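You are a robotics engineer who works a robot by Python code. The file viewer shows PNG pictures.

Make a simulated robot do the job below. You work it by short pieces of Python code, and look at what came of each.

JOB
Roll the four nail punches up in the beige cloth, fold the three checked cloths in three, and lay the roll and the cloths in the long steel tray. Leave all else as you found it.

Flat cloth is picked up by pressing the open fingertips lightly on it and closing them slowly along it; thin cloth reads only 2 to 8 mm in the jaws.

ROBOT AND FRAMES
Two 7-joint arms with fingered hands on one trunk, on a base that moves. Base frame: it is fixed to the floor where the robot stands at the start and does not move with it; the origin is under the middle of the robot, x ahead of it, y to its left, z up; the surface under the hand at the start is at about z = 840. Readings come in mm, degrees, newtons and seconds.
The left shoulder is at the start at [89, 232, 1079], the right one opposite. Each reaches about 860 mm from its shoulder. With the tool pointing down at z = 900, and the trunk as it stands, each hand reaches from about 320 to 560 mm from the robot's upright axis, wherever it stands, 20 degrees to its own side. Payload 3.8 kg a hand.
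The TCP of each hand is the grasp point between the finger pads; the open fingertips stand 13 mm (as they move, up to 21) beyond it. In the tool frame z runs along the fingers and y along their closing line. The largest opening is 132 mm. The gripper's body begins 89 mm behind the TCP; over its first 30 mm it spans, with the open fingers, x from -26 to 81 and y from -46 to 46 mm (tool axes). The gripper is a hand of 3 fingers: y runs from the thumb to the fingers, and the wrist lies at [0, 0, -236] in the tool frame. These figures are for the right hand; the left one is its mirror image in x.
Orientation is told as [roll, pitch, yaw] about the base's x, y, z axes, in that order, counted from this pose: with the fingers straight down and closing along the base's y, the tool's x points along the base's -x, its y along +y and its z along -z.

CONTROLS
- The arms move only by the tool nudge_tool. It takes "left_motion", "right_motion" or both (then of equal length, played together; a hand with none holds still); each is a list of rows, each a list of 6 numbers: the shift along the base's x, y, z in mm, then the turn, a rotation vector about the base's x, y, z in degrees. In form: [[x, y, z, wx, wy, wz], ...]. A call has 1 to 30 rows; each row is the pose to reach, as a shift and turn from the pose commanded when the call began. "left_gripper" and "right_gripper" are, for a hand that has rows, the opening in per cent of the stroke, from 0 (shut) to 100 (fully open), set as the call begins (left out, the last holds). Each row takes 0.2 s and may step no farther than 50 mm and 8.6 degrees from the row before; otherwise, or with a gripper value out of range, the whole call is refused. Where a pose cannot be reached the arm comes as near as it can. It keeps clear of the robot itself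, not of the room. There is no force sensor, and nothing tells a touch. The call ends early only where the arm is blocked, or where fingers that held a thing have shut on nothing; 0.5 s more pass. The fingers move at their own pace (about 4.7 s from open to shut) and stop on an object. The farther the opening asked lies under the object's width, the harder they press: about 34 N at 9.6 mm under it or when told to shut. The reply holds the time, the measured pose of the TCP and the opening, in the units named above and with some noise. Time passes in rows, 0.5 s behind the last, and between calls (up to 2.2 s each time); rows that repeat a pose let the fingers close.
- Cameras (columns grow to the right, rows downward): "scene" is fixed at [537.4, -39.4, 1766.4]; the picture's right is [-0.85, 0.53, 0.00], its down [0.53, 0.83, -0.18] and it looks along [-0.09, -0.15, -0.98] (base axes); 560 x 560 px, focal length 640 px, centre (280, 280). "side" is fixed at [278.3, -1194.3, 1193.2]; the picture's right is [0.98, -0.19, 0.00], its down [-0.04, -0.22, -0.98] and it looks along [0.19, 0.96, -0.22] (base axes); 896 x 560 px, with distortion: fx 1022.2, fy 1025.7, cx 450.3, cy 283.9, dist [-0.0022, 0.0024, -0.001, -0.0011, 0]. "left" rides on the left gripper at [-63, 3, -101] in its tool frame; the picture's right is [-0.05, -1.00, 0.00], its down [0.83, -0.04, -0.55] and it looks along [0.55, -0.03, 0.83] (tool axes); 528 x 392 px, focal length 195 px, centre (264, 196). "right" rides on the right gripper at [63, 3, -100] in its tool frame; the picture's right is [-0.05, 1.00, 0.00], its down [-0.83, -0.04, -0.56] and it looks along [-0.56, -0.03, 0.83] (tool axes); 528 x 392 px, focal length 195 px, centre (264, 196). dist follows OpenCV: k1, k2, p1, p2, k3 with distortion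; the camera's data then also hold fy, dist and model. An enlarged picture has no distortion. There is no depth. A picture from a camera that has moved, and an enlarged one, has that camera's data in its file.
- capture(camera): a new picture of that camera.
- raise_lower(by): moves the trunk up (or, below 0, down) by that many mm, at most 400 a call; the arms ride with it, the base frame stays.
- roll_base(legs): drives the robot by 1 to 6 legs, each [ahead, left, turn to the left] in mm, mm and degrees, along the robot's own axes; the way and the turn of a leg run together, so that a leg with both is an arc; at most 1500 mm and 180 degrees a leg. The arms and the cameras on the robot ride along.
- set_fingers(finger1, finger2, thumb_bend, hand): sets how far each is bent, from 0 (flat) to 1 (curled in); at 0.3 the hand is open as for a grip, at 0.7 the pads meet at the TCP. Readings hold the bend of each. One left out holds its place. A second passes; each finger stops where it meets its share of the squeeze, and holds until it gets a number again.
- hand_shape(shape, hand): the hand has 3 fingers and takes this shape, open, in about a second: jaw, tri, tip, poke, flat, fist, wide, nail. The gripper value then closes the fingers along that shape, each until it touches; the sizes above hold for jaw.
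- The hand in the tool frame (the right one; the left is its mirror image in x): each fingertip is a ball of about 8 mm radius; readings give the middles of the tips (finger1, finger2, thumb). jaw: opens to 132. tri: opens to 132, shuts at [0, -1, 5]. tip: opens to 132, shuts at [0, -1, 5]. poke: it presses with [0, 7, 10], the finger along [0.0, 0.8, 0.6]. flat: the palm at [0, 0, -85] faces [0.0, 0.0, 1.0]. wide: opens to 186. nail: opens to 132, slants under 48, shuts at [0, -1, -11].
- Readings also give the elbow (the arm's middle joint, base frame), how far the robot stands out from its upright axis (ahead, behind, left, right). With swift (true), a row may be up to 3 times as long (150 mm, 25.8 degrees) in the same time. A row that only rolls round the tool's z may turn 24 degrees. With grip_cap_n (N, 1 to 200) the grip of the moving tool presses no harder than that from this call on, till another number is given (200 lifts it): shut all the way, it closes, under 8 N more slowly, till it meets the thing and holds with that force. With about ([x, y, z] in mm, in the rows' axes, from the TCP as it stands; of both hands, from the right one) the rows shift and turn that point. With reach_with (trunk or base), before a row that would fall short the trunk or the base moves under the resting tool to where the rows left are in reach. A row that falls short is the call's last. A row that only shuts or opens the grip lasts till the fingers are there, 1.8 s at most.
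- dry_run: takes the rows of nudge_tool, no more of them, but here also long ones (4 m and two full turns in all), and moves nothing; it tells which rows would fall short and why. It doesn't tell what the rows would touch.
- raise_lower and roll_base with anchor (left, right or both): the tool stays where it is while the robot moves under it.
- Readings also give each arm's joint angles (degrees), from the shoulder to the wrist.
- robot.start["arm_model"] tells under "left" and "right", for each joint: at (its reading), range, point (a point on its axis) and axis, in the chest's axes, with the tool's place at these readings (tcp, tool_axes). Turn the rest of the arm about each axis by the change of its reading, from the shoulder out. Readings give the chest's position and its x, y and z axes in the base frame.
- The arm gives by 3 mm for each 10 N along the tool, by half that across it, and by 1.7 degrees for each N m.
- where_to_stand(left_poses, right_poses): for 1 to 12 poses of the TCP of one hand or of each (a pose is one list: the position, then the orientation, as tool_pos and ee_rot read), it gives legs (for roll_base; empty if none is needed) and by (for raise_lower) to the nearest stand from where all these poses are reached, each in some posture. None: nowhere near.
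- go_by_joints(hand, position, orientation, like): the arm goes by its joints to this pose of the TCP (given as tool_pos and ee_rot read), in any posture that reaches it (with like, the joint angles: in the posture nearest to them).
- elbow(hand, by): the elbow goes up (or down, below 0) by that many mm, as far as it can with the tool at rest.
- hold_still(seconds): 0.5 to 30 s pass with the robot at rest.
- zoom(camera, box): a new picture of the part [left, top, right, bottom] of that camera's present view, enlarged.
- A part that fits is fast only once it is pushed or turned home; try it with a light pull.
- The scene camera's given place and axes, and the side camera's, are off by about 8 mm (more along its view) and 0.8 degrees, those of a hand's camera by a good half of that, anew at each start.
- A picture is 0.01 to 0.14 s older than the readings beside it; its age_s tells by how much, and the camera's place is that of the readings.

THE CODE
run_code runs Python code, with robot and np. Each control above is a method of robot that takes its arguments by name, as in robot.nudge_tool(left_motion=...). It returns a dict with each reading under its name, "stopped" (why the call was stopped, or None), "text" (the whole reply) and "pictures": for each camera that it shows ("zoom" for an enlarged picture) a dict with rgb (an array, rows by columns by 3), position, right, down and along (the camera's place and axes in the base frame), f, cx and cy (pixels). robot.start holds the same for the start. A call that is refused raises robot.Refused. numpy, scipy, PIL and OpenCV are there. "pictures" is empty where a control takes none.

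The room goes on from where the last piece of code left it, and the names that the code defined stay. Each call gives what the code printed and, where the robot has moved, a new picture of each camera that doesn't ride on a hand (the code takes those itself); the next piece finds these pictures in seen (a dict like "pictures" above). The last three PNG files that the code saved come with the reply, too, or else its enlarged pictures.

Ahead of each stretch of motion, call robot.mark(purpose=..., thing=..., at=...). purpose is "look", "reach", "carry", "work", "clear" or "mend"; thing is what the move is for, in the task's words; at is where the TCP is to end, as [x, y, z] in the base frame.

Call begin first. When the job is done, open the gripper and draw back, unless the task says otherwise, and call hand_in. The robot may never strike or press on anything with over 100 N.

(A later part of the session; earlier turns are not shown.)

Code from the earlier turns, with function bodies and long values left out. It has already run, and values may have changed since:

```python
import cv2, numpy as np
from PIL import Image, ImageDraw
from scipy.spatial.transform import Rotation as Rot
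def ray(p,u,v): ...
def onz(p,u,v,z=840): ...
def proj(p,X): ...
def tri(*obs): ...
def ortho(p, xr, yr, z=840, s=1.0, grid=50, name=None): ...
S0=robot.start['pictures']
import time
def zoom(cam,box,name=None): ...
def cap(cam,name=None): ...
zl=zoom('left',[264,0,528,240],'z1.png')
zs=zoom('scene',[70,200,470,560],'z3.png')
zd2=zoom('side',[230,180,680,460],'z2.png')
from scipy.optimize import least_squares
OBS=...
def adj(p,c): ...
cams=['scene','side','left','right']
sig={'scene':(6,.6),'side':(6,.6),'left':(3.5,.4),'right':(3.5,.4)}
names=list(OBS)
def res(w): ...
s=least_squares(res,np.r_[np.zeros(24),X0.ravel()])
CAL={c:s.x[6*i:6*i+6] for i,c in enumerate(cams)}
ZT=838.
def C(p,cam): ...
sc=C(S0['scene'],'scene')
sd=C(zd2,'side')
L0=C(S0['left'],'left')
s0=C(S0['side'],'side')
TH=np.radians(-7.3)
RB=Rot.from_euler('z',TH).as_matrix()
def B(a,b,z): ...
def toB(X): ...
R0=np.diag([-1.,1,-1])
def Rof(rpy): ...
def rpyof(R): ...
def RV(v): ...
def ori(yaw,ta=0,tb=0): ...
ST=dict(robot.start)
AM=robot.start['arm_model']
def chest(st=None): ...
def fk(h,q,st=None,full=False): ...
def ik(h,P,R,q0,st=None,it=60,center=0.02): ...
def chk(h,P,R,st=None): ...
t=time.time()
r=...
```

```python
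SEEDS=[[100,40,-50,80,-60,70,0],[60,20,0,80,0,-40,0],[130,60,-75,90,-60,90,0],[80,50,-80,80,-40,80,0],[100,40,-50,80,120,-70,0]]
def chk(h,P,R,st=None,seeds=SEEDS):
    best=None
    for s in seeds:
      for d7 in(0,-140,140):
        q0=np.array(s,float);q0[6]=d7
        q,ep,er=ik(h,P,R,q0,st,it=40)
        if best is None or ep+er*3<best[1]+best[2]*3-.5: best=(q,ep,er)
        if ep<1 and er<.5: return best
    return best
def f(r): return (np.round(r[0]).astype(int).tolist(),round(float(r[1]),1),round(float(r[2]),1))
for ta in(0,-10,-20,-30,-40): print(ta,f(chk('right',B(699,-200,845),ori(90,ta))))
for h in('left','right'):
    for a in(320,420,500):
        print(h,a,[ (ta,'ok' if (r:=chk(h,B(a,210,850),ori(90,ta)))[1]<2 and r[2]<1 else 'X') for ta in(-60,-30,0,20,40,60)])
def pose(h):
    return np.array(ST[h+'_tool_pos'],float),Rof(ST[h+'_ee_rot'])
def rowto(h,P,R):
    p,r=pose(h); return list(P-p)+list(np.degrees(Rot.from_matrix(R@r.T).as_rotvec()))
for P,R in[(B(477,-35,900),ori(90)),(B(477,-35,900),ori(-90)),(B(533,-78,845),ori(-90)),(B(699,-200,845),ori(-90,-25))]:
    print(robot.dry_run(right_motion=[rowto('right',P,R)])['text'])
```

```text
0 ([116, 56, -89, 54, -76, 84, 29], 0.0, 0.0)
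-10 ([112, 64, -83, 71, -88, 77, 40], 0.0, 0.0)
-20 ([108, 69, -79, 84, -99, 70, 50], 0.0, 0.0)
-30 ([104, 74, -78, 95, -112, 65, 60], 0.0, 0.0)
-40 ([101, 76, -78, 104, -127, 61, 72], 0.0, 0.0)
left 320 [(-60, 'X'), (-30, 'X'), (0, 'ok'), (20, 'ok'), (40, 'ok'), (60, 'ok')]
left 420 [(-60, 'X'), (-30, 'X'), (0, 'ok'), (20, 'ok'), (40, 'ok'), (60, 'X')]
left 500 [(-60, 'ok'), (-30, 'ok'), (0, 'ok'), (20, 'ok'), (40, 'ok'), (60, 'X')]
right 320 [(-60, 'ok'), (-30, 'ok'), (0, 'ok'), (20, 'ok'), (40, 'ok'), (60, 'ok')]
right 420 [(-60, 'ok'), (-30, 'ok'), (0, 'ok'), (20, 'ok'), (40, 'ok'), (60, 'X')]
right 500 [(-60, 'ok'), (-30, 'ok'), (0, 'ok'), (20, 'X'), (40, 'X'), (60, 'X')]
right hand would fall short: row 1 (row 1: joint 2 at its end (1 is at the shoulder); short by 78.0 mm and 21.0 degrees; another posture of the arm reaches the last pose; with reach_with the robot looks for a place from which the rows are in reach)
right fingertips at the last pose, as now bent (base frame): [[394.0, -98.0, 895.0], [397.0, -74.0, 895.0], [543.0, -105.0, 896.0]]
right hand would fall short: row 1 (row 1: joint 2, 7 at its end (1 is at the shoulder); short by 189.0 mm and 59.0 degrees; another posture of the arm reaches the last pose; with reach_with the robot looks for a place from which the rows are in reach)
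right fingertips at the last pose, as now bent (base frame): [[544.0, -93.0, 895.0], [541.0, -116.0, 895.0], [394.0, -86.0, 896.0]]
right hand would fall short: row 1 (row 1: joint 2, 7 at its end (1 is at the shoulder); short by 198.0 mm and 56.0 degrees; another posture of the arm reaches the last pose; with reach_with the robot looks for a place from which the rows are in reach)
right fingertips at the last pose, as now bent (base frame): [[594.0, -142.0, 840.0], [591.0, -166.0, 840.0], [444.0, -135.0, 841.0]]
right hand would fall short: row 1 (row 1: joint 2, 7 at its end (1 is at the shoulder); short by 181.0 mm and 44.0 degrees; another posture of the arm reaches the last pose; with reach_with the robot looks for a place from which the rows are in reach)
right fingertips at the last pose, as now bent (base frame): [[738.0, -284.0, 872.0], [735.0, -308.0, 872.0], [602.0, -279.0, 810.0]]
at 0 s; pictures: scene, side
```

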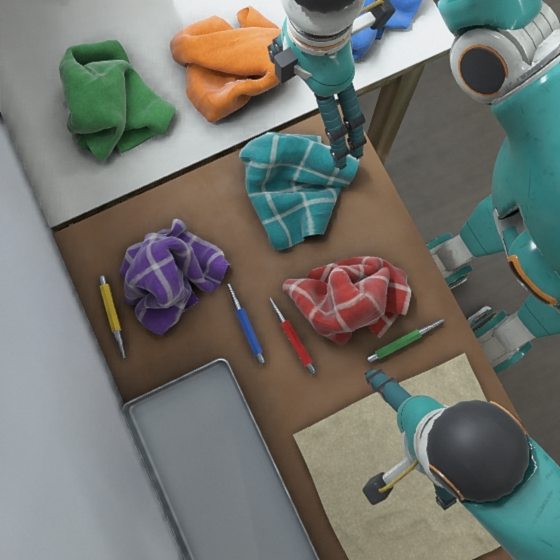

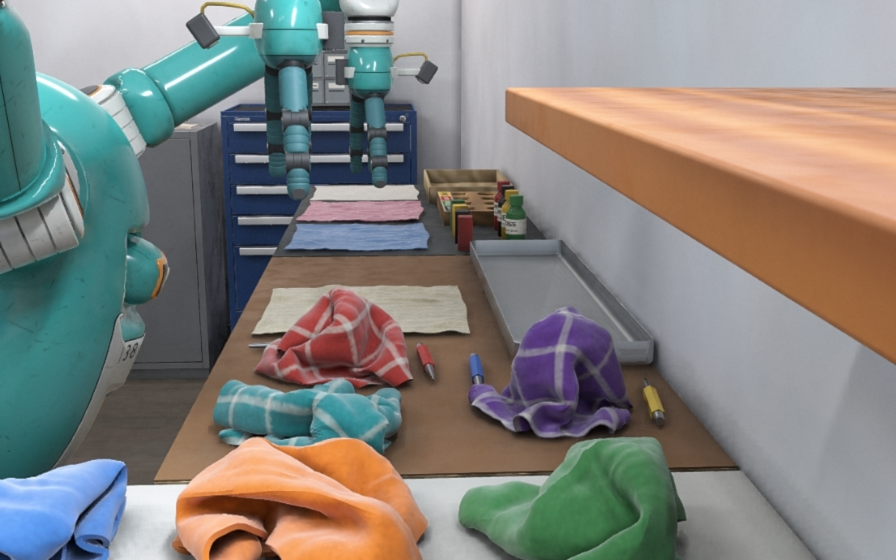

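```python
from scipy.spatial.transform import Slerp
CMD={h:pose(h) for h in('left','right')}
def upd(r):
    for k,v in r.items():
        if k not in('pictures','text'): ST[k]=v
def sync(*hs):
    for h in hs or('left','right'): CMD[h]=pose(h)
def tips(h):
    p,R=pose(h); return p+np.array(ST[h+'_fingertips'])@R.T
def rep(*hs):
    for h in hs or('left','right'):
        p,R=pose(h);e=np.degrees(Rot.from_matrix(R@CMD[h][1].T).as_rotvec())
        print(h,'t',ST['t'],'tcp',toB(p),'err',toB(p-CMD[h][0]),toB(e),'open',ST[h+'_opening'],'q',np.round(ST[h+'_joint angles']).astype(int).tolist(),'\n   tips',toB(tips(h)).round(1).tolist(),'tipz',np.array(ST[h+'_fingertips'])[:,2])
def dense(start,wps,blend):
    Ps=[np.array(start[0],float)]+[np.array(w[0],float) for w in wps];Rs=[start[1]]+[w[1] for w in wps]
    n=len(wps);sl=Slerp(np.arange(n+1),Rot.from_matrix(np.array(Rs)))
    L=[np.linalg.norm(Ps[i+1]-Ps[i]) for i in range(n)]
    def lin(t):
        i=min(int(t),n-1);return Ps[i]+(Ps[i+1]-Ps[i])*(t-i)
    ts=np.linspace(0,n,n*60+1);P=np.array([lin(t) for t in ts])
    for i in range(1,n):
        if min(L[i-1],L[i])<1e-6 or blend<=0: continue
        f0=min(.5,blend/L[i-1]);f1=min(.5,blend/L[i]);A=lin(i-f0);Cc=lin(i+f1)
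        for k,t in enumerate(ts):
            if i-f0<t<i+f1:
                s=.5*(t-(i-f0))/f0 if t<i else .5+.5*(t-i)/f1
                P[k]=(1-s)**2*A+2*s*(1-s)*Ps[i]+s*s*Cc
    return P,sl(ts)
def plan(paths,v=45,w=8,blend=40,ease=True,nmin=1):
    D={h:dense(CMD[h],wp,blend) for h,wp in paths.items()};S={}
    for h,(P,R) in D.items():
        ds=np.maximum(np.linalg.norm(np.diff(P,axis=0),axis=1)/v,np.degrees((R[1:]*R[:-1].inv()).magnitude())/w)+1e-9
        S[h]=np.r_[0,np.cumsum(ds)]
    T=max(s[-1] for s in S.values())
    for N in range(max(nmin,1),400):
        sp=np.ones(N)
        if ease:
            k=np.arange(N);sp=np.minimum(1,np.minimum((k+1)/2.2,(N-k)/3.2))
        if sp.sum()>=T-1e-6: break
    u=np.cumsum(sp)/sp.sum();out={}
    for h,(P,R) in D.items():
        s=S[h];x=np.minimum(u*s[-1],s[-1]);Rr=Slerp(s,R)(x).as_matrix()
        out[h]=[(np.array([np.interp(xx,s,P[:,j]) for j in range(3)]),Rr[i]) for i,xx in enumerate(x)]
    return out
def torows(h,seq,base=None):
    p,r=base or CMD[h]
    return [[float(x) for x in list(P-p)+list(np.degrees(Rot.from_matrix(R@r.T).as_rotvec()))] for P,R in seq]
def play(seqs,lg=None,rg=None,quiet=False,**kw):
    N=len(next(iter(seqs.values())));nch=-(-N//30);cuts=[round(i*N/nch) for i in range(nch+1)]
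    for i0,i1 in zip(cuts[:-1],cuts[1:]):
        a={h+'_motion':torows(h,s[i0:i1]) for h,s in seqs.items()}
        if i0==0:
            if lg is not None: a['left_gripper']=float(np.clip(lg/1.32,0,100))
            if rg is not None: a['right_gripper']=float(np.clip(rg/1.32,0,100))
        r=robot.nudge_tool(**a,**kw);upd(r)
        if r['stopped']:
            print('STOPPED',r['stopped']);print(r['text']);sync(*seqs);raise RuntimeError('stopped')
        for h,s in seqs.items(): CMD[h]=s[i1-1]
    global LAST;LAST=r
    if not quiet: rep(*seqs)
    return r
def dry(seqs):
    N=len(next(iter(seqs.values())));idx=np.unique(np.round(np.linspace(0,N-1,min(N,30))).astype(int))
    t=robot.dry_run(**{h+'_motion':torows(h,[s[i] for i in idx]) for h,s in seqs.items()})['text']
    return '\n'.join(l for l in t.split('\n') if 'fingertips at' not in l)
def go(L=None,R=None,lg=None,rg=None,v=45,w=8,blend=40,ease=True,nmin=1,test=False,quiet=False,**kw):
    paths={}
    if L is not None: paths['left']=L
    if R is not None: paths['right']=R
    s=plan(paths,v,w,blend,ease,nmin);d=dry(s)
    if test: print(len(next(iter(s.values()))),'rows',d);return s
    if 'short' in d: print(d);raise RuntimeError('dry run short')
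    return play(s,lg,rg,quiet,**kw)
def mark(p,t,at): robot.mark(purpose=p,thing=t,at=[float(x) for x in at])
def orthoB(p,ar,br,z=840,s=2.,grid=20,name=None):
    q=dict(p)
    for k in('position','right','down','along'): q[k]=toB(p[k])
    return ortho(q,ar,br,z,s,grid,name)
D=dict(zip(names,s.x[24:].reshape(-1,3)))
PU={}
for c in'bryg':
    bt,tp=toB(D[c+'butt']),toB(D[c+'tip']);d=(tp-bt)/np.linalg.norm(tp-bt)
    PU[c]=(bt+d*50,np.degrees(np.arctan2(d[1],d[0])));print(c,PU[c],np.linalg.norm(tp-bt))
g,ang=PU['g'];yawg=ang-180 if ang>0 else ang+180
P=B(g[0],g[1],925)
s_=go(L=[(P,ori(yawg))],test=True)
mark('reach','green nail punch',P)
go(L=[(P,ori(yawg))],lg=32,v=30)
hl=cap('left','h.png')
orthoB(C(hl,'left'),(250,450),(-80,140),z=845,s=3,name='o1.png');
```

```text
b (array([532.1, -79.8, 843.2]), np.float64(-92.14625481471157)) 126.33924891542796
r (array([478.3, -35.2, 842.9]), np.float64(-86.22912859254042)) 126.42261600810899
y (array([ 699.7, -198.1,  843.5]), np.float64(82.34227856908123)) 125.5350327621103
g (array([345.9,  31.2, 842.8]), np.float64(-178.86389659719313)) 125.69071498046371
6 rows every row is in reach
left t 2.1 tcp [346.   30.8 925. ] err [ 0.  -0.4  0. ] [-0.3 -0.1  0.1] open 31.6 q [133, 44, -79, 119, -72, 83, 8] 
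   tips [[357.5, 49.1, 922.0], [333.7, 48.1, 921.8], [346.4, 9.5, 923.3]] tipz [2.9 3.1 1.8]
at 2 s; pictures: scene, side, h.png, o1.png
```

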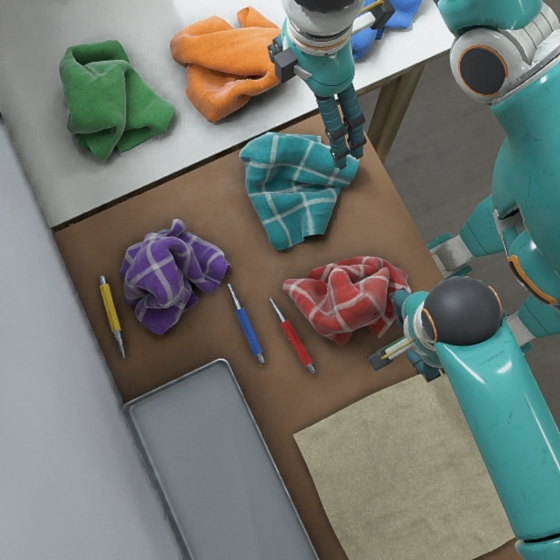

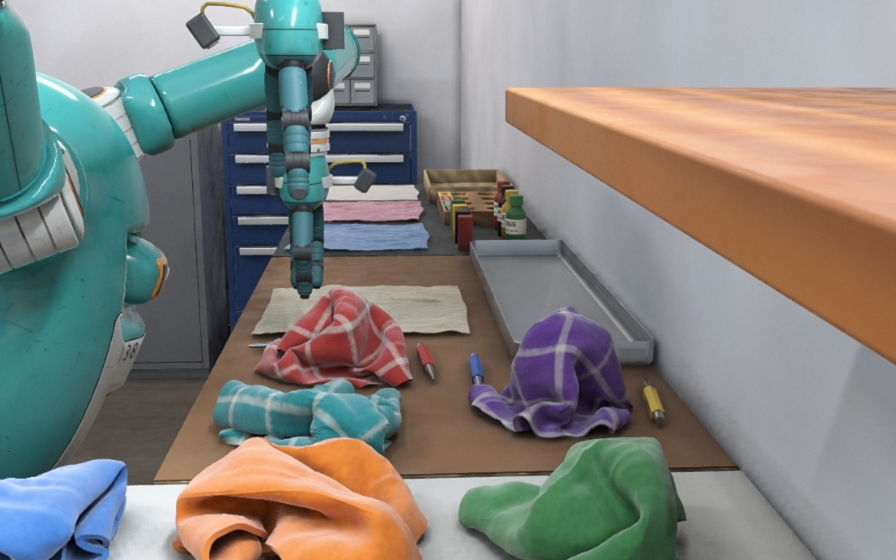

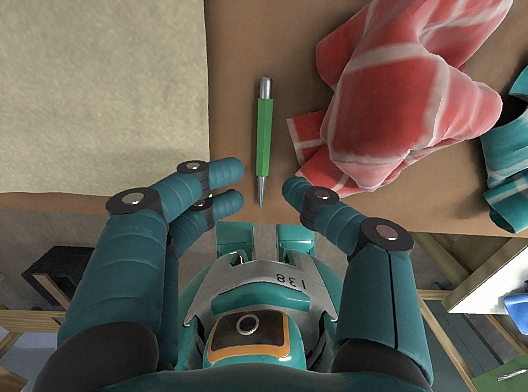

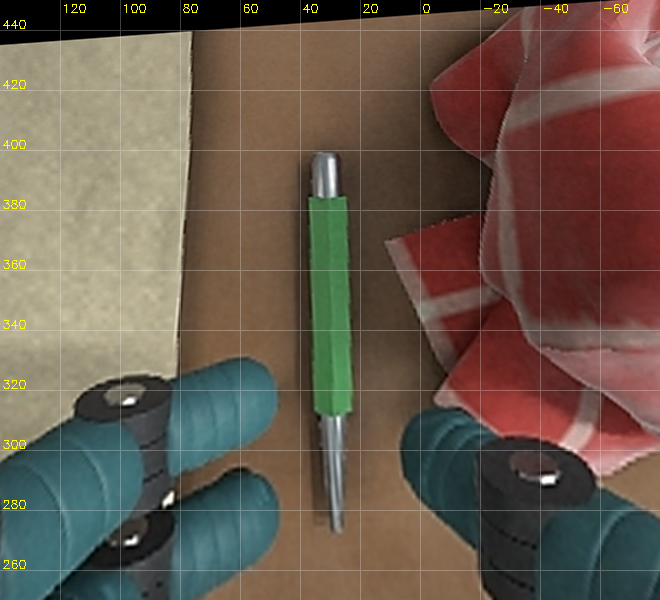

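```python
P=B(349,31.3,849.5)
mark('reach','green nail punch',P)
go(L=[(P,ori(1.8))],v=25)
print(LAST['text'])
hl2=cap('left','h.png')
zoom('side',[230,230,400,400],'z1.png');
```

```text
left t 3.5 tcp [348.8  30.7 856.5] err [-0.2 -0.6  7. ] [-0.1 -0.3 -0.2] open 33.9 q [128, 41, -85, 121, -81, 78, 10] 
   tips [[360.5, 55.4, 851.9], [336.4, 54.9, 851.4], [349.5, 6.1, 853.1]] tipz [4.6 5.  3.4]
t: 3.5
left_tool_pos: [349.9, -13.9, 856.5]
left_ee_rot: [-0.1, -0.3, -5.7]
left_opening: 33.9
left_shape: jaw
left_bend: [0.6, 0.6, 0.6]
left_fingertips: [[-12.3, 24.4, 4.6], [11.8, 24.6, 5.0], [0.0, -24.6, 3.4]]
left_joint angles: [127.6, 40.9, -85.2, 120.8, -81.1, 77.9, 10.4]
left_elbow: [402.1, 276.1, 1150.0]
right_tool_pos: [319.3, -302.3, 1082.6]
right_ee_rot: [-0.3, 0.4, 0.1]
right_opening: 131.9
right_shape: jaw
right_bend: [0.3, 0.3, 0.3]
right_fingertips: [[12.4, 73.9, 4.4], [-12.0, 73.7, 4.6], [0.0, -75.1, 3.8]]
right_joint angles: [45.6, 127.6, 16.8, 118.9, -41.9, 99.4, 135.7]
right_elbow: [106.1, -495.9, 1251.0]
left joints allow a turn about the tool's z of: [180.0, -190.0]
trunk travel left (down, up): [-366.0, 116.0]
robot x, y, heading: [0.9, 0.4, -0.2]
stands out: [470.0, 280.0, 340.0, 570.0]
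chest position: [42.3, 0.4, 1064.6]
chest axes: [[0.8857, 0.0, -0.4643], [-0.0001, 1.0, -0.0002], [0.4643, 0.0002, 0.8857]]
at 3 s; pictures: scene, side, h.png, z1.png
```

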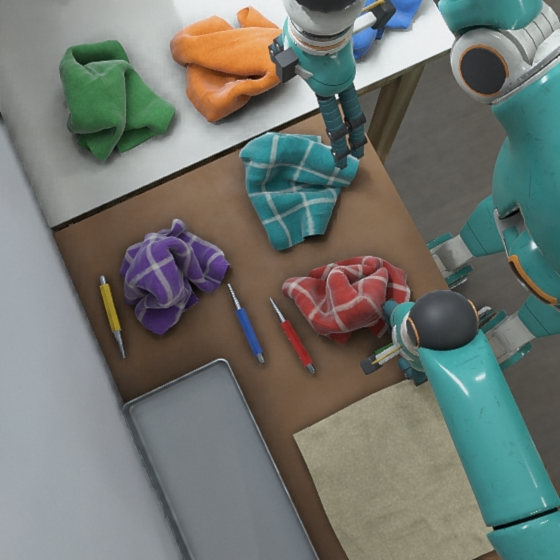

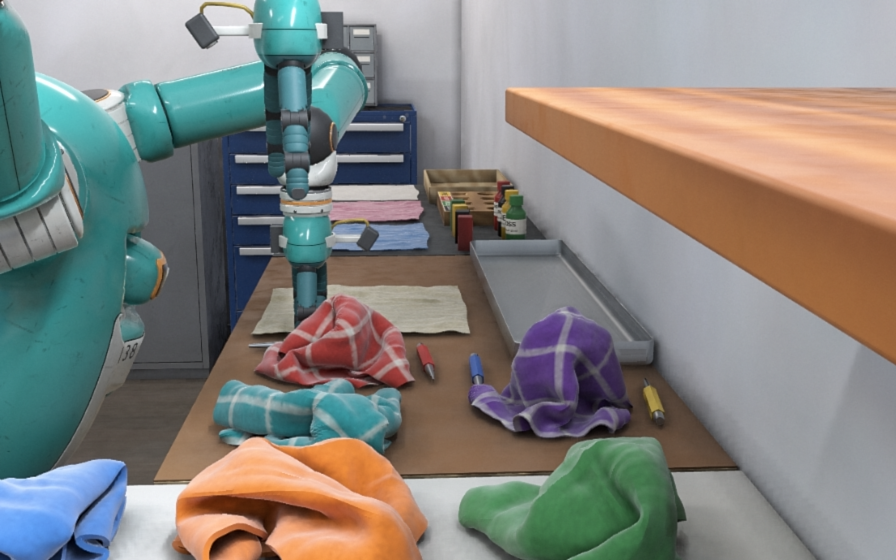

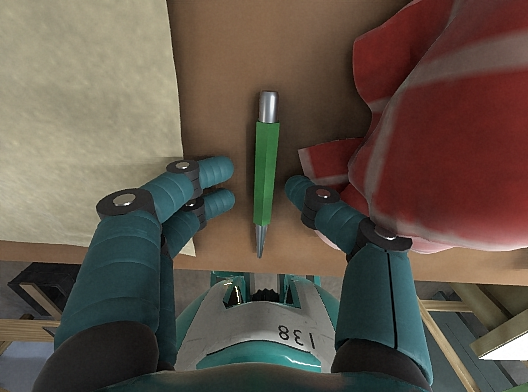

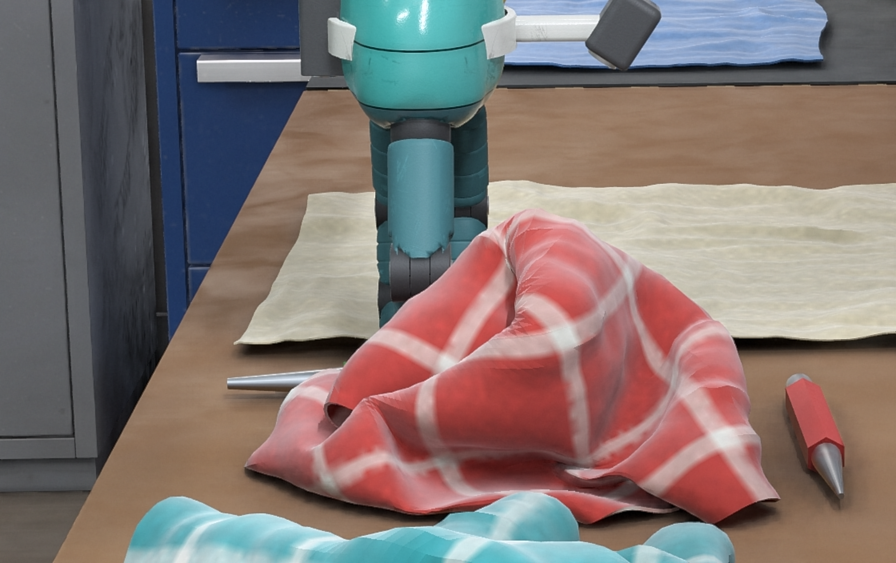

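```python
ZT=843.5
P=B(349,31.3,856.3)
play({'left':[(P,ori(1.8))]*2},lg=0,grip_cap_n=15)
hl3=cap('left','h.png')
```

```text
left t 4.3 tcp [349.2  30.  857.5] err [ 0.2 -1.3  1.2] [-0.2 -0.2 -0.2] open 13.5 q [128, 41, -85, 121, -81, 78, 10] 
   tips [[360.6, 47.0, 851.9], [336.5, 44.7, 851.3], [349.5, 14.3, 852.6]] tipz [5.6 6.1 5. ]
at 4 s; pictures: scene, side, h.png
```

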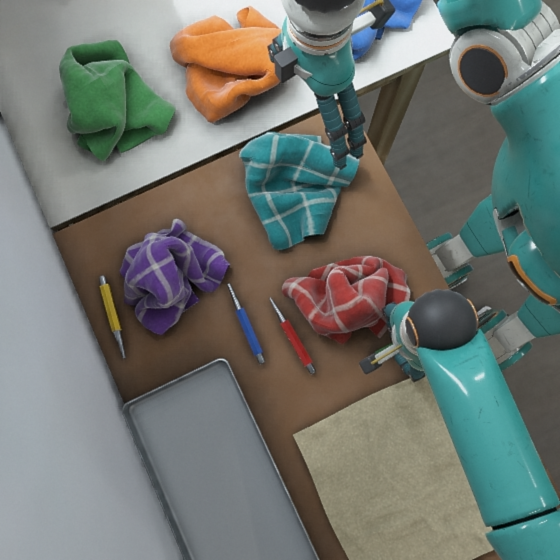

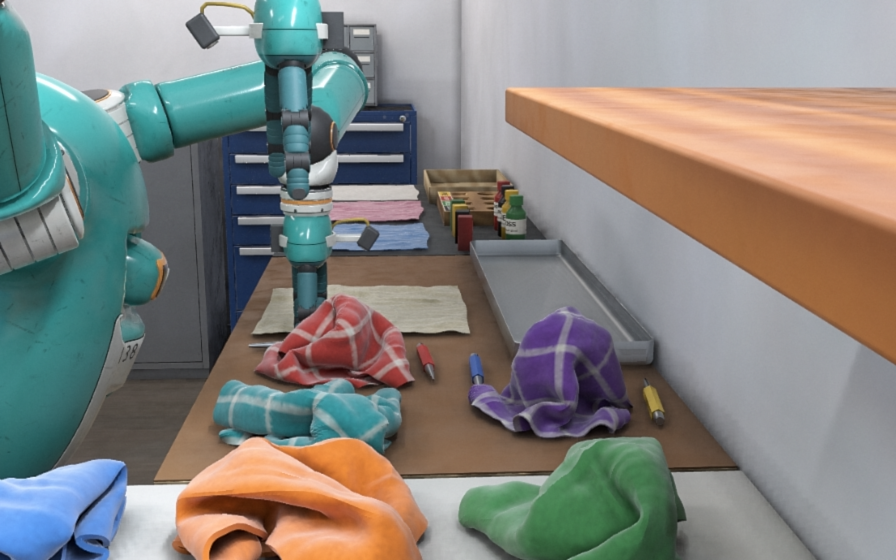

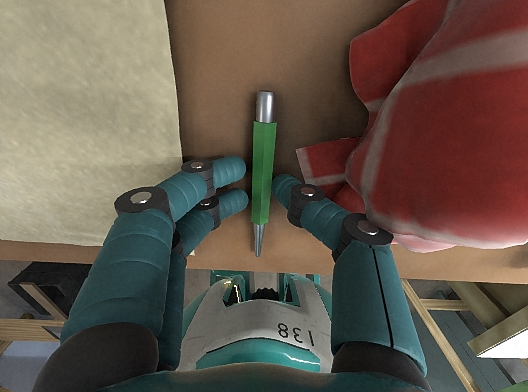

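```python
r=robot.capture(camera='left');print(r['text']);Image.fromarray(r['pictures']['left']['rgb']).resize((1056,784),Image.BICUBIC).save('h.png')
Image.fromarray(hl['rgb']).resize((1056,784),Image.BICUBIC).save('h1.png')
Image.fromarray(hl2['rgb']).resize((1056,784),Image.BICUBIC).save('h2.png')
```

```text
taken
at 4 s; pictures: h.png, h1.png, h2.png
```

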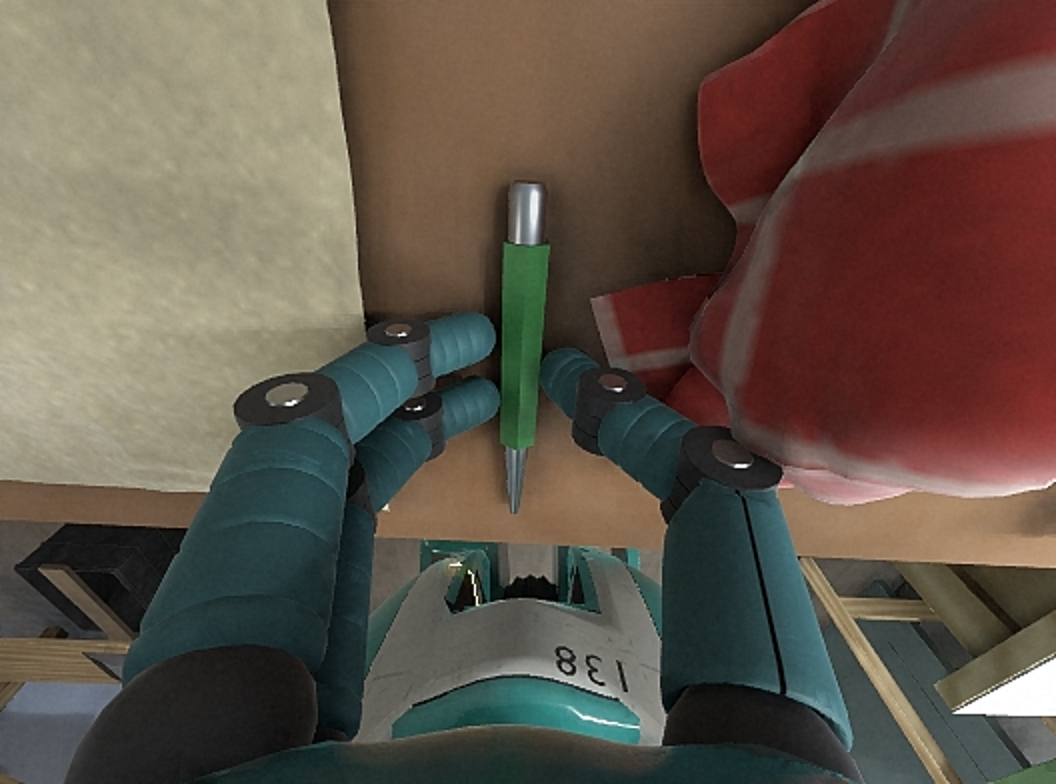

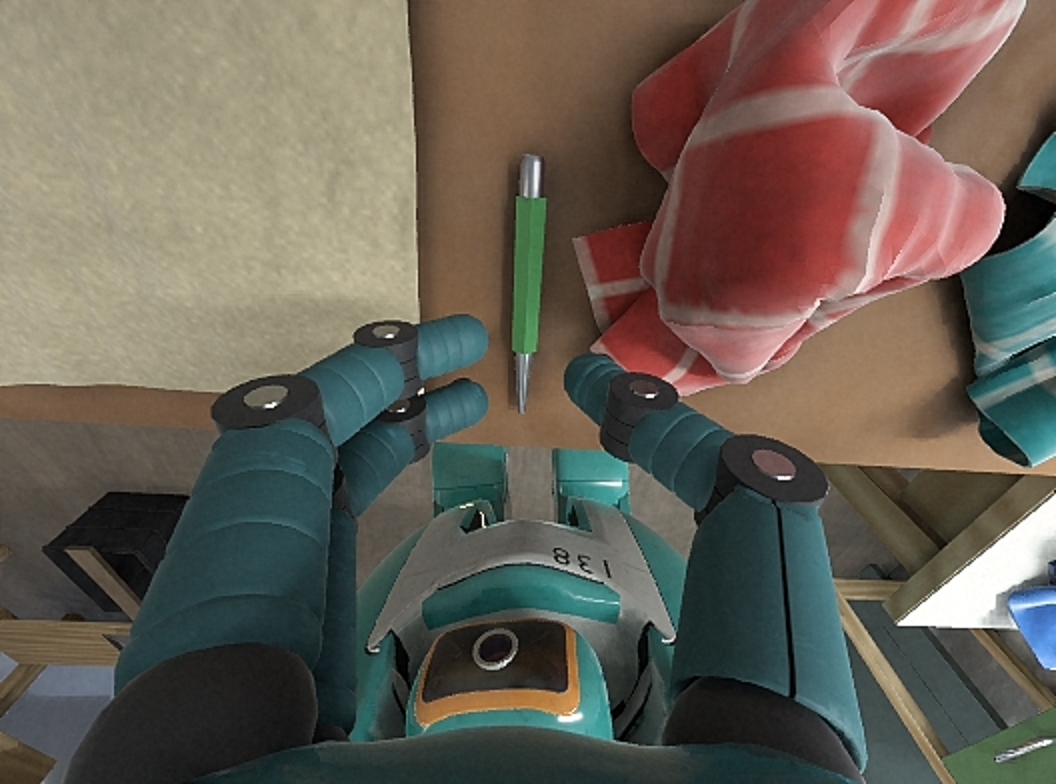

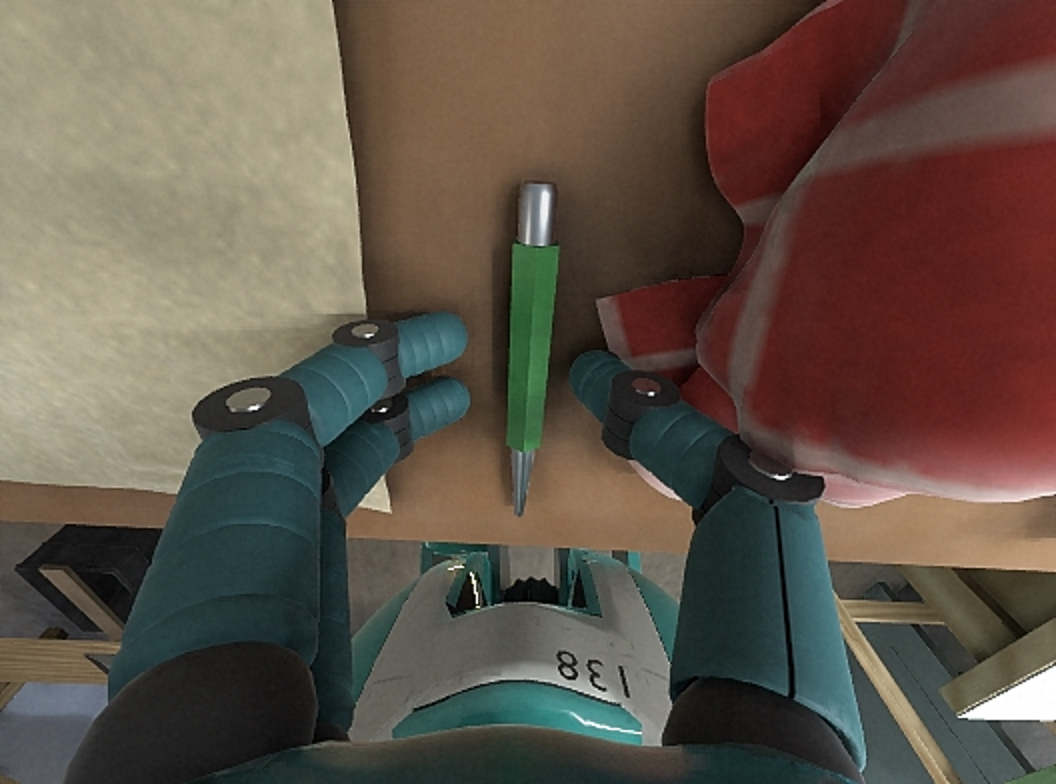

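```python
def adjh(p,c):
    # correction in the camera's own axes (hand cameras)
    A=np.array([p['right'],p['down'],p['along']]).T
    return adj(p,np.r_[A@c[:3],A@c[3:6]])
def C(p,cam): return adjh(p,CAL[cam]) if cam in('left','right') else adj(p,CAL[cam])
OBS['gtip']+=[('left',hl,260.5,206.5),('left',hl2,260,258)]
OBS['gbutt']+=[('left',hl,266,77.5),('left',hl2,269,92)]
OBS['cNR']+=[('left',hl2,195.5,256)]
OBS['redc']=[('left',hl,286.5,119),('left',hl2,298,150),('left',zl,195,268),('scene',zs,434,249)]
def tipsof(st,h): return np.array(st[h+'_tool_pos'])+np.array(st[h+'_fingertips'])@Rof(st[h+'_ee_rot']).T
TL,TR=tipsof(robot.start,'left'),tipsof(robot.start,'right')
T2=np.array([[360.5,55.4,851.9],[336.4,54.9,851.4],[349.5,6.1,853.1]])@RB.T
KN=[('left',hl2,T2[0],221,168.5,1),('left',hl2,T2[1],223.5,200,1),('left',hl2,T2[2],297.5,187.5,1)]
for cam in('scene','side','right'):
    print(cam,proj(S0[cam],TL),proj(S0[cam],TR))
print([proj(k[1],k[2]) for k in KN])
im=Image.fromarray(S0['scene']['rgb']).crop((300,120,420,420)).resize((480,1200),Image.BICUBIC)
im2=Image.fromarray(S0['side']['rgb']).crop((250,120,420,220)).resize((680,400),Image.BICUBIC)
im3=Image.fromarray(S0['right']['rgb']).crop((100,130,440,230)).resize((680,200),Image.BICUBIC)
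o=Image.new('RGB',(1160,1200));o.paste(im,(0,0));o.paste(im2,(480,0));o.paste(im3,(480,400));o.save('z1.png')
```

```text
scene [[441.  494.5]
 [458.6 482.6]
 [373.1 372.2]] [[361.4 141.4]
 [343.4 152.3]
 [281.9  44.4]]
side [[382.5 172. ]
 [364.7 173.4]
 [389.4 185.9]] [[285.  179.6]
 [311.3 179.5]
 [307.6 199.9]]
right [[683.7 251.3]
 [707.7 234.6]
 [547.7 249.2]] [[387.4 160.5]
 [375.8 195. ]
 [145.2 190.4]]
[array([223. , 166.4]), array([225.2, 199.5]), array([302.3, 188.9])]
at 4 s; pictures: z1.png
```

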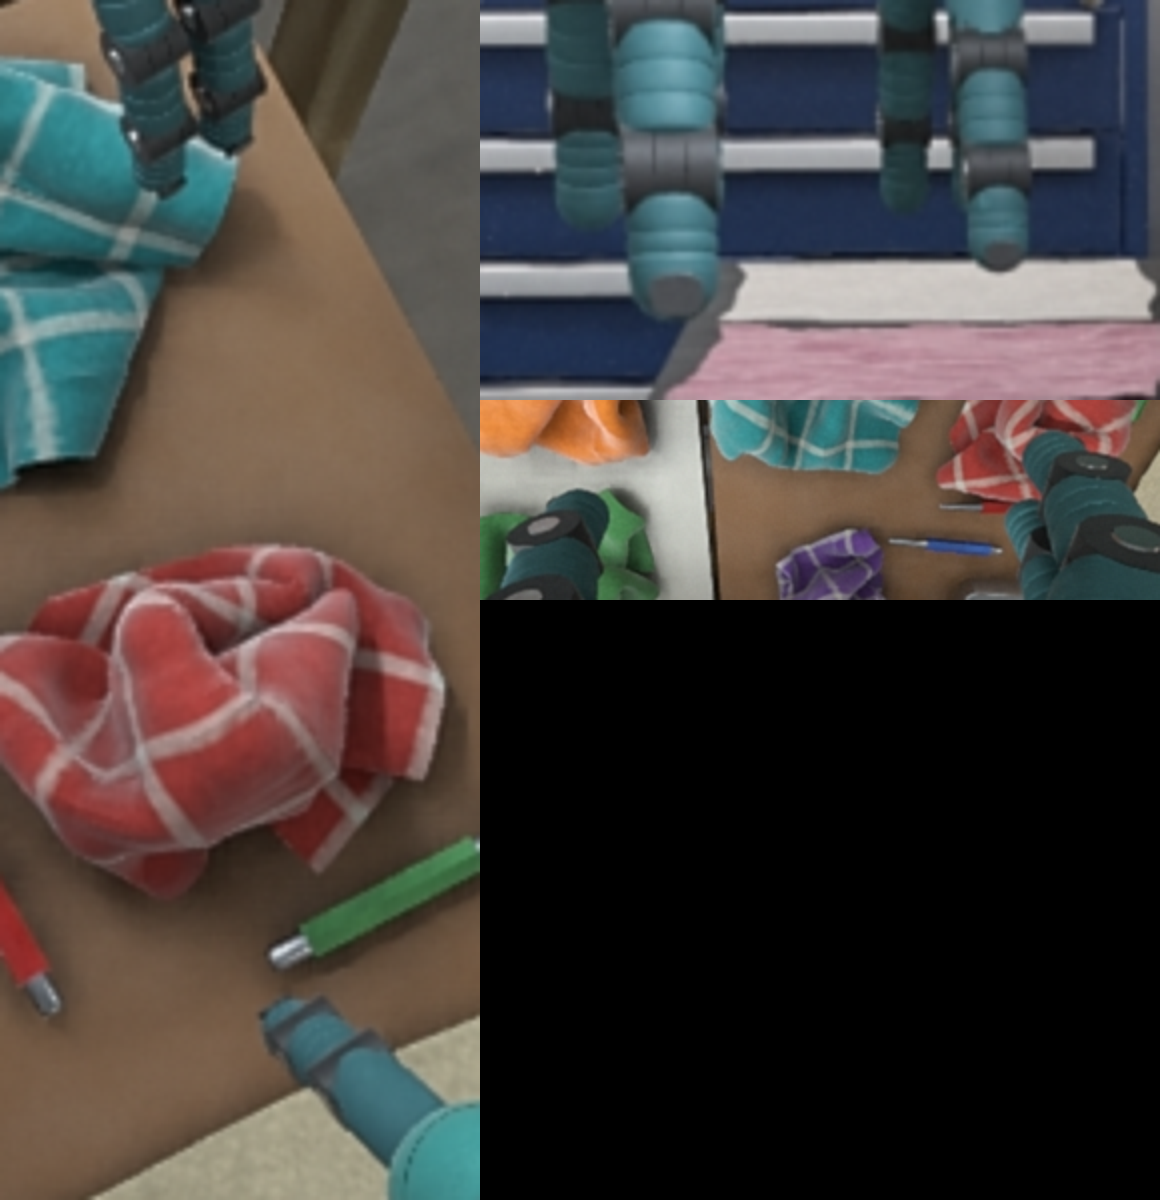

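```python
KN+=[('scene',S0['scene'],TL[2],373,376.7,3),('scene',S0['scene'],TR[1],339.5,161.7,3),('scene',S0['scene'],TR[0],356.7,151.7,3),
('side',S0['side'],TR[2],298.2,188.7,3),('side',S0['side'],TR[0],277,168.8,3),('side',S0['side'],TL[2],379.5,180,2.5),('side',S0['side'],TL[1],356.2,166.8,2.5),
('right',S0['right'],TR[0],385,158.5,2.5),('right',S0['right'],TR[1],373.5,190,2.5),('right',S0['right'],TR[2],150,186,3)]
KN=[k[:5]+(2,) if k[0]=='left' else k for k in KN]
def refit():
    global CAL,D
    names=list(OBS);X0=np.array([tri(*[(p,u,v) for _,p,u,v in OBS[n]])[0] for n in names])
    def cc(p,c,cam): return adjh(p,c) if cam in('left','right') else adj(p,c)
    def res(w):
        Cc={c:w[6*i:6*i+6] for i,c in enumerate(cams)}; X=w[24:].reshape(-1,3); r=[]
        for c in cams: r+=list(Cc[c][:3]/sig[c][0])+list(Cc[c][3:]/sig[c][1])
        for n,x in zip(names,X):
            for c,p,u,v in OBS[n]: r+=list((proj(cc(p,Cc[c],c),x)-[u,v])/1.3)
        for c,p,x,u,v,sg in KN: r+=list((proj(cc(p,Cc[c],c),x)-[u,v])/sg)
        d=dict(zip(names,X))
        for n in('btip','bbutt','rtip','rbutt','gtip','gbutt','ytip','ybutt'): r.append((d[n][2]-ZT-6.2)/1.5)
        for n in('cFR','cNR'): r.append((d[n][2]-ZT-2)/2)
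        r.append((d['bNR'][2]-ZT)/2)
        return np.array(r)
    s=least_squares(res,np.r_[np.zeros(24),X0.ravel()],loss='soft_l1')
    CAL={c:s.x[6*i:6*i+6] for i,c in enumerate(cams)};D=dict(zip(names,s.x[24:].reshape(-1,3)))
    print(s.cost,{c:np.round(v,2).tolist() for c,v in CAL.items()})
    for n in names: print(n,toB(D[n]))
refit()
for c in'bryg':
    bt,tp=toB(D[c+'butt']),toB(D[c+'tip']);d=(tp-bt)/np.linalg.norm(tp-bt)
    PU[c]=(bt+d*50,np.degrees(np.arctan2(d[1],d[0])));print(c,PU[c],np.linalg.norm(tp-bt))
orthoB(C(seen['scene'],'scene'),(220,620),(-100,400),z=846,s=2,name='o1.png');
p0=CMD['left'][0]
mark('carry','green nail punch',B(334,212,860))
play({'left':[(p0+[0,0,dz],ori(1.8)) for dz in(2,3,6,14)]})
cap('left','h.png');
```

```text
19.886689402455268 {'scene': [-2.61, -0.23, 2.66, -0.67, 0.17, -0.9], 'side': [4.05, 0.18, -0.27, -0.39, -0.27, -0.24], 'left': [1.3, 0.54, -0.42, 0.06, 0.28, 0.12], 'right': [-0.78, 0.37, -3.5, -1.29, 0.14, 0.55]}
btip [ 532.6 -158.5  850.4]
bbutt [537.2 -32.1 849.2]
rtip [ 486.6 -114.1  848.3]
rbutt [478.6  12.3 849.3]
gtip [275.1  26.4 847.7]
gbutt [401.2  30.1 849.5]
cFR [541.9  76.2 845.5]
cNR [270.8  81.4 846.7]
ytip [ 712.  -125.3  850.1]
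ybutt [ 695.  -249.2  849.7]
bNR [ 241.8 -342.3  840.6]
redc [370.    8.7 841.4]
b (array([535.4, -82.1, 849.7]), np.float64(-92.07186757644463)) 126.47035447011592
r (array([481.7, -37.6, 848.9]), np.float64(-86.35359541307471)) 126.63825110217512
y (array([ 701.8, -199.7,  849.9]), np.float64(82.18136360565047)) 125.0390790280084
g (array([351.2,  28.6, 848.8]), np.float64(-178.34055527730877)) 126.14828822134388
left t 5.7 tcp [348.9  30.9 870.8] err [-0.1 -0.4  0.5] [-0.2 -0.  -0.1] open 2.4 q [129, 42, -84, 121, -79, 79, 10] 
   tips [[360.8, 39.4, 866.5], [336.6, 36.8, 866.8], [349.1, 24.9, 869.1]] tipz [4.3 4.  1.7]
at 6 s; pictures: scene, side, o1.png, h.png
```

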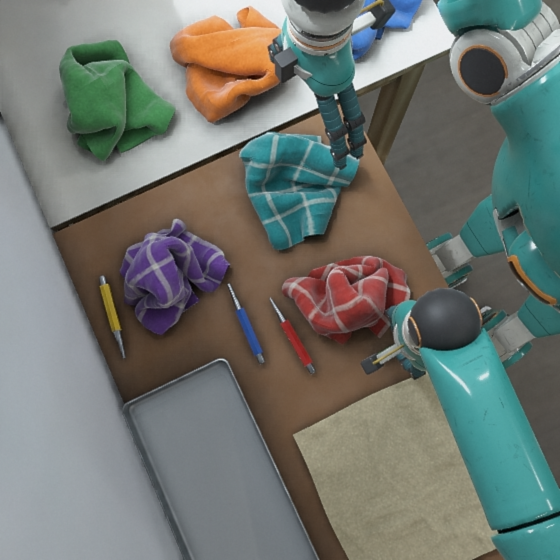

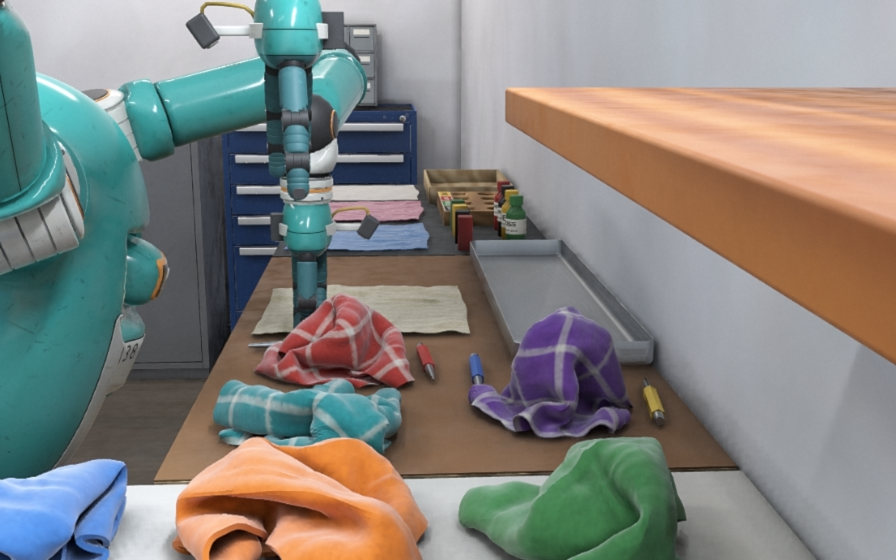

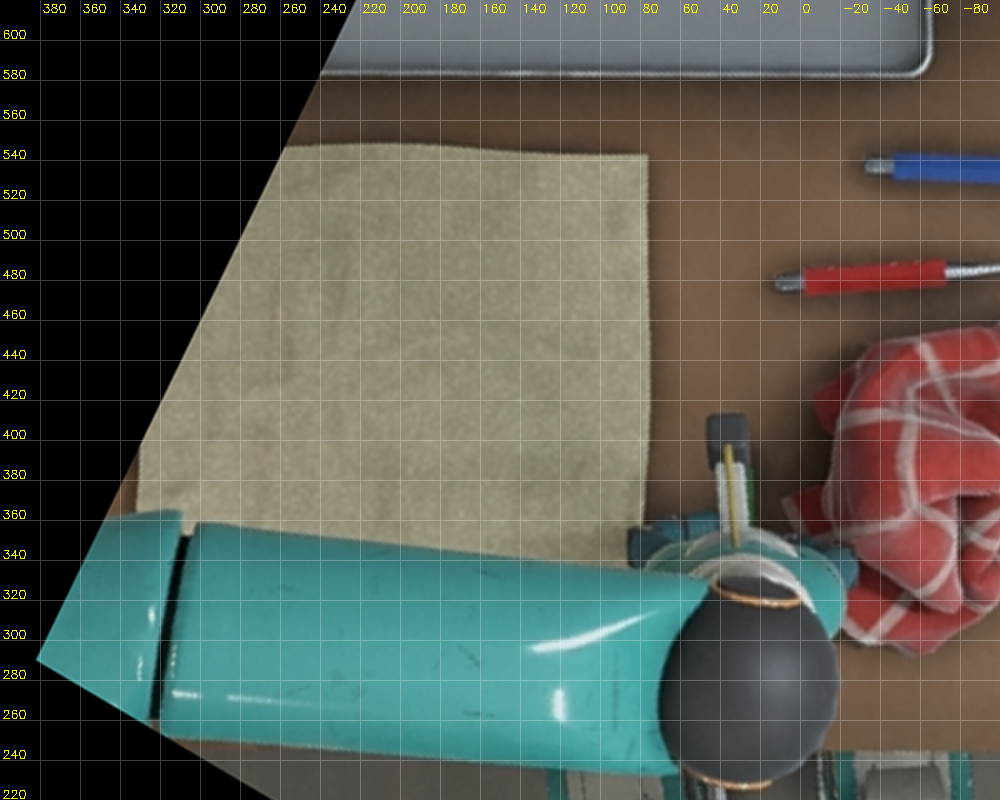

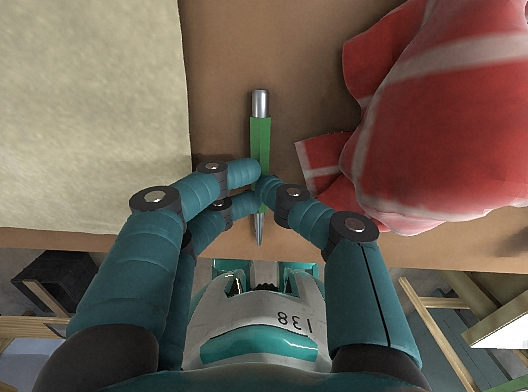

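```python
P=B(351,31,925)
mark('mend','green nail punch',P)
go(L=[(P,ori(1.8))],quiet=True)
r=robot.hand_shape(shape='nail',hand='left');upd(r);rep('left')
P=B(351,31,890)
go(L=[(P,ori(1.8))],lg=23,nmin=3)
print(ST['left_fingertips'],ST['left_bend'])
hl=cap('left');Image.fromarray(hl['rgb']).resize((1056,784),Image.BICUBIC).save('h.png')
orthoB(C(hl,'left'),(250,450),(-80,140),z=850,s=3,name='o1.png');
```

```text
left t 7.7 tcp [350.8  31.2 924.6] err [-0.2  0.2 -0.4] [-0.2 -0.  -0.2] open 123.3 q [133, 44, -79, 118, -72, 84, 7] 
   tips [[360.3, 98.2, 916.1], [336.5, 100.3, 916.3], [352.7, -39.5, 919.0]] tipz [8.3 8.1 5.8]
left t 8.9 tcp [351.1  30.3 890. ] err [ 0.1 -0.7  0. ] [-0.1 -0.  -0.2] open 79.0 q [131, 42, -82, 120, -76, 80, 8] 
   tips [[361.8, 72.0, 887.1], [338.8, 71.9, 888.6], [351.7, -22.6, 886.2]] tipz [2.8 1.3 3.9]
[[-11.9, 41.4, 2.8], [11.1, 42.0, 1.3], [0.9, -52.8, 3.9]] [0.51, 0.5, 0.43]
at 9 s; pictures: scene, side, h.png, o1.png
```

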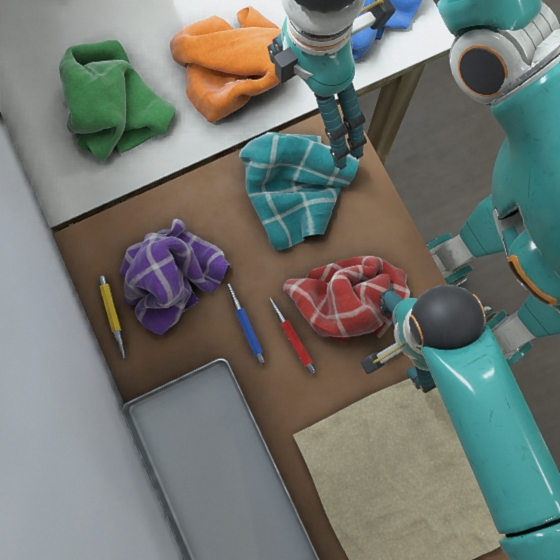

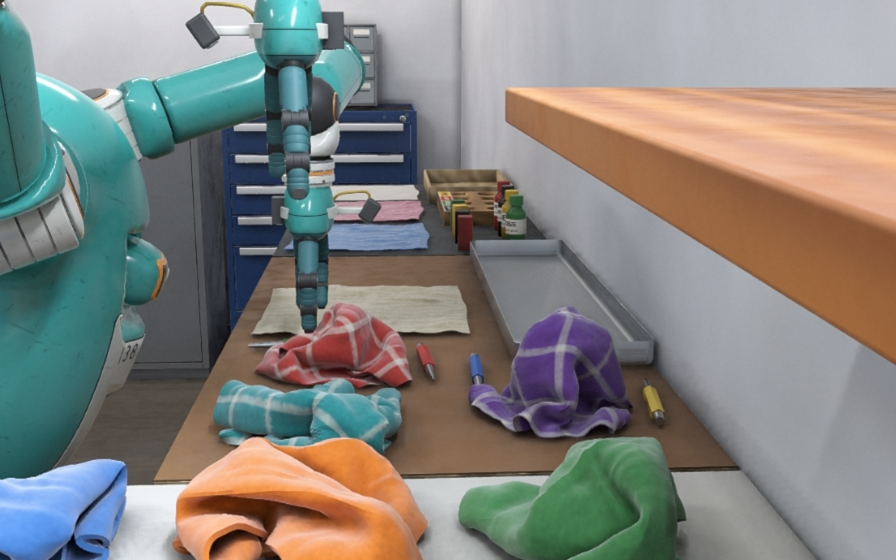

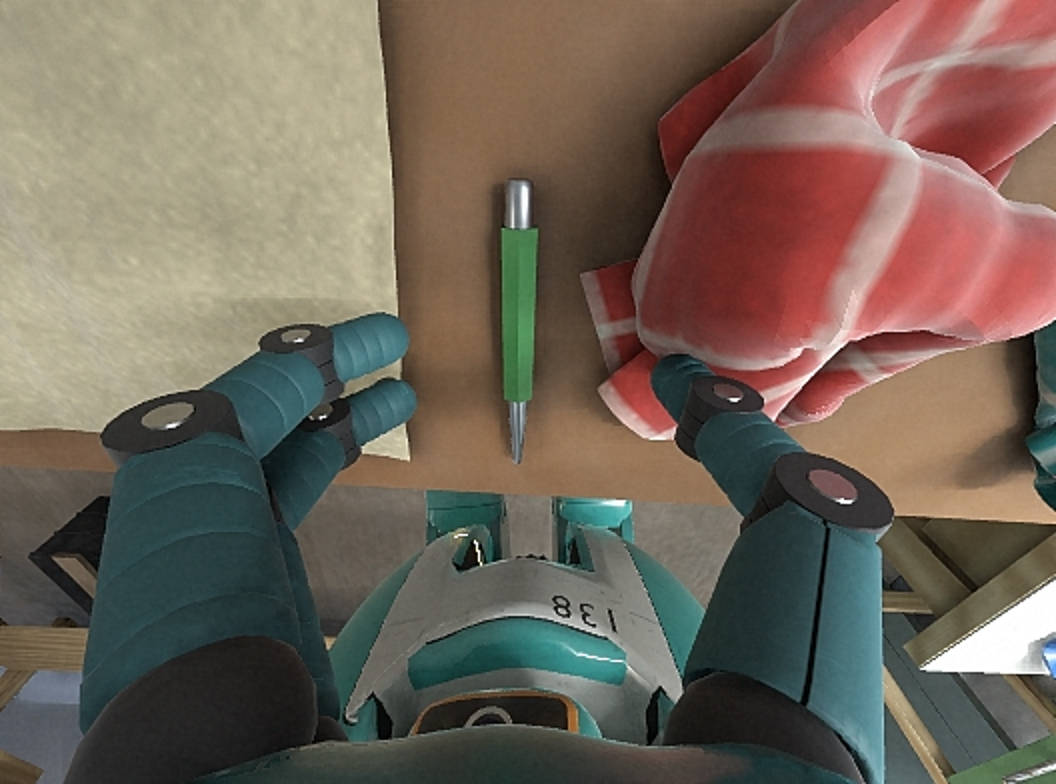

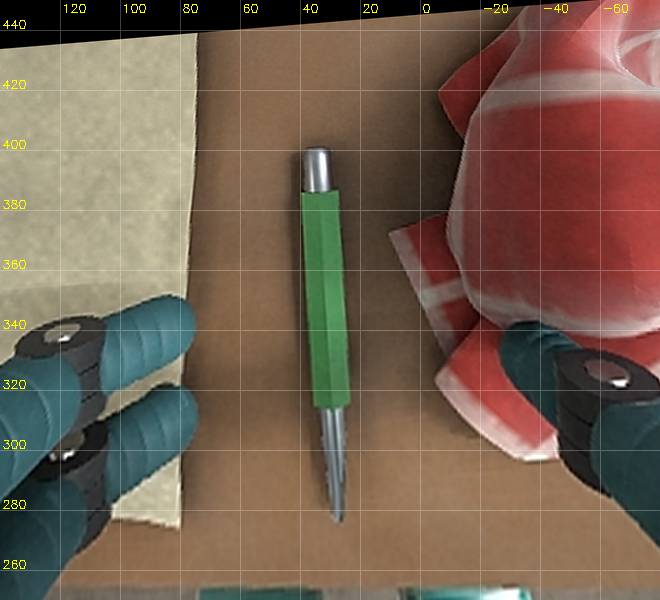

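```python
P=B(352,31.5,864)
mark('reach','green nail punch',B(352,31.5,850))
go(L=[(P,ori(3.2))],v=10,nmin=4)
print(ST['left_fingertips'],ST['left_bend'])
hl=cap('left');Image.fromarray(hl['rgb']).resize((1056,784),Image.BICUBIC).save('h.png')
```

```text
left t 10.6 tcp [351.8  31.2 864.1] err [-0.2 -0.3  0.1] [-0.1 -0.   0. ] open 22.8 q [128, 41, -84, 120, -80, 78, 11] 
   tips [[362.5, 50.9, 875.8], [338.9, 49.8, 875.0], [352.5, 11.7, 876.2]] tipz [-11.7 -10.9 -12.1]
[[-11.8, 19.1, -11.7], [11.8, 19.3, -10.9], [0.4, -19.5, -12.1]] [0.69, 0.69, 0.52]
at 11 s; pictures: scene, side, h.png
```

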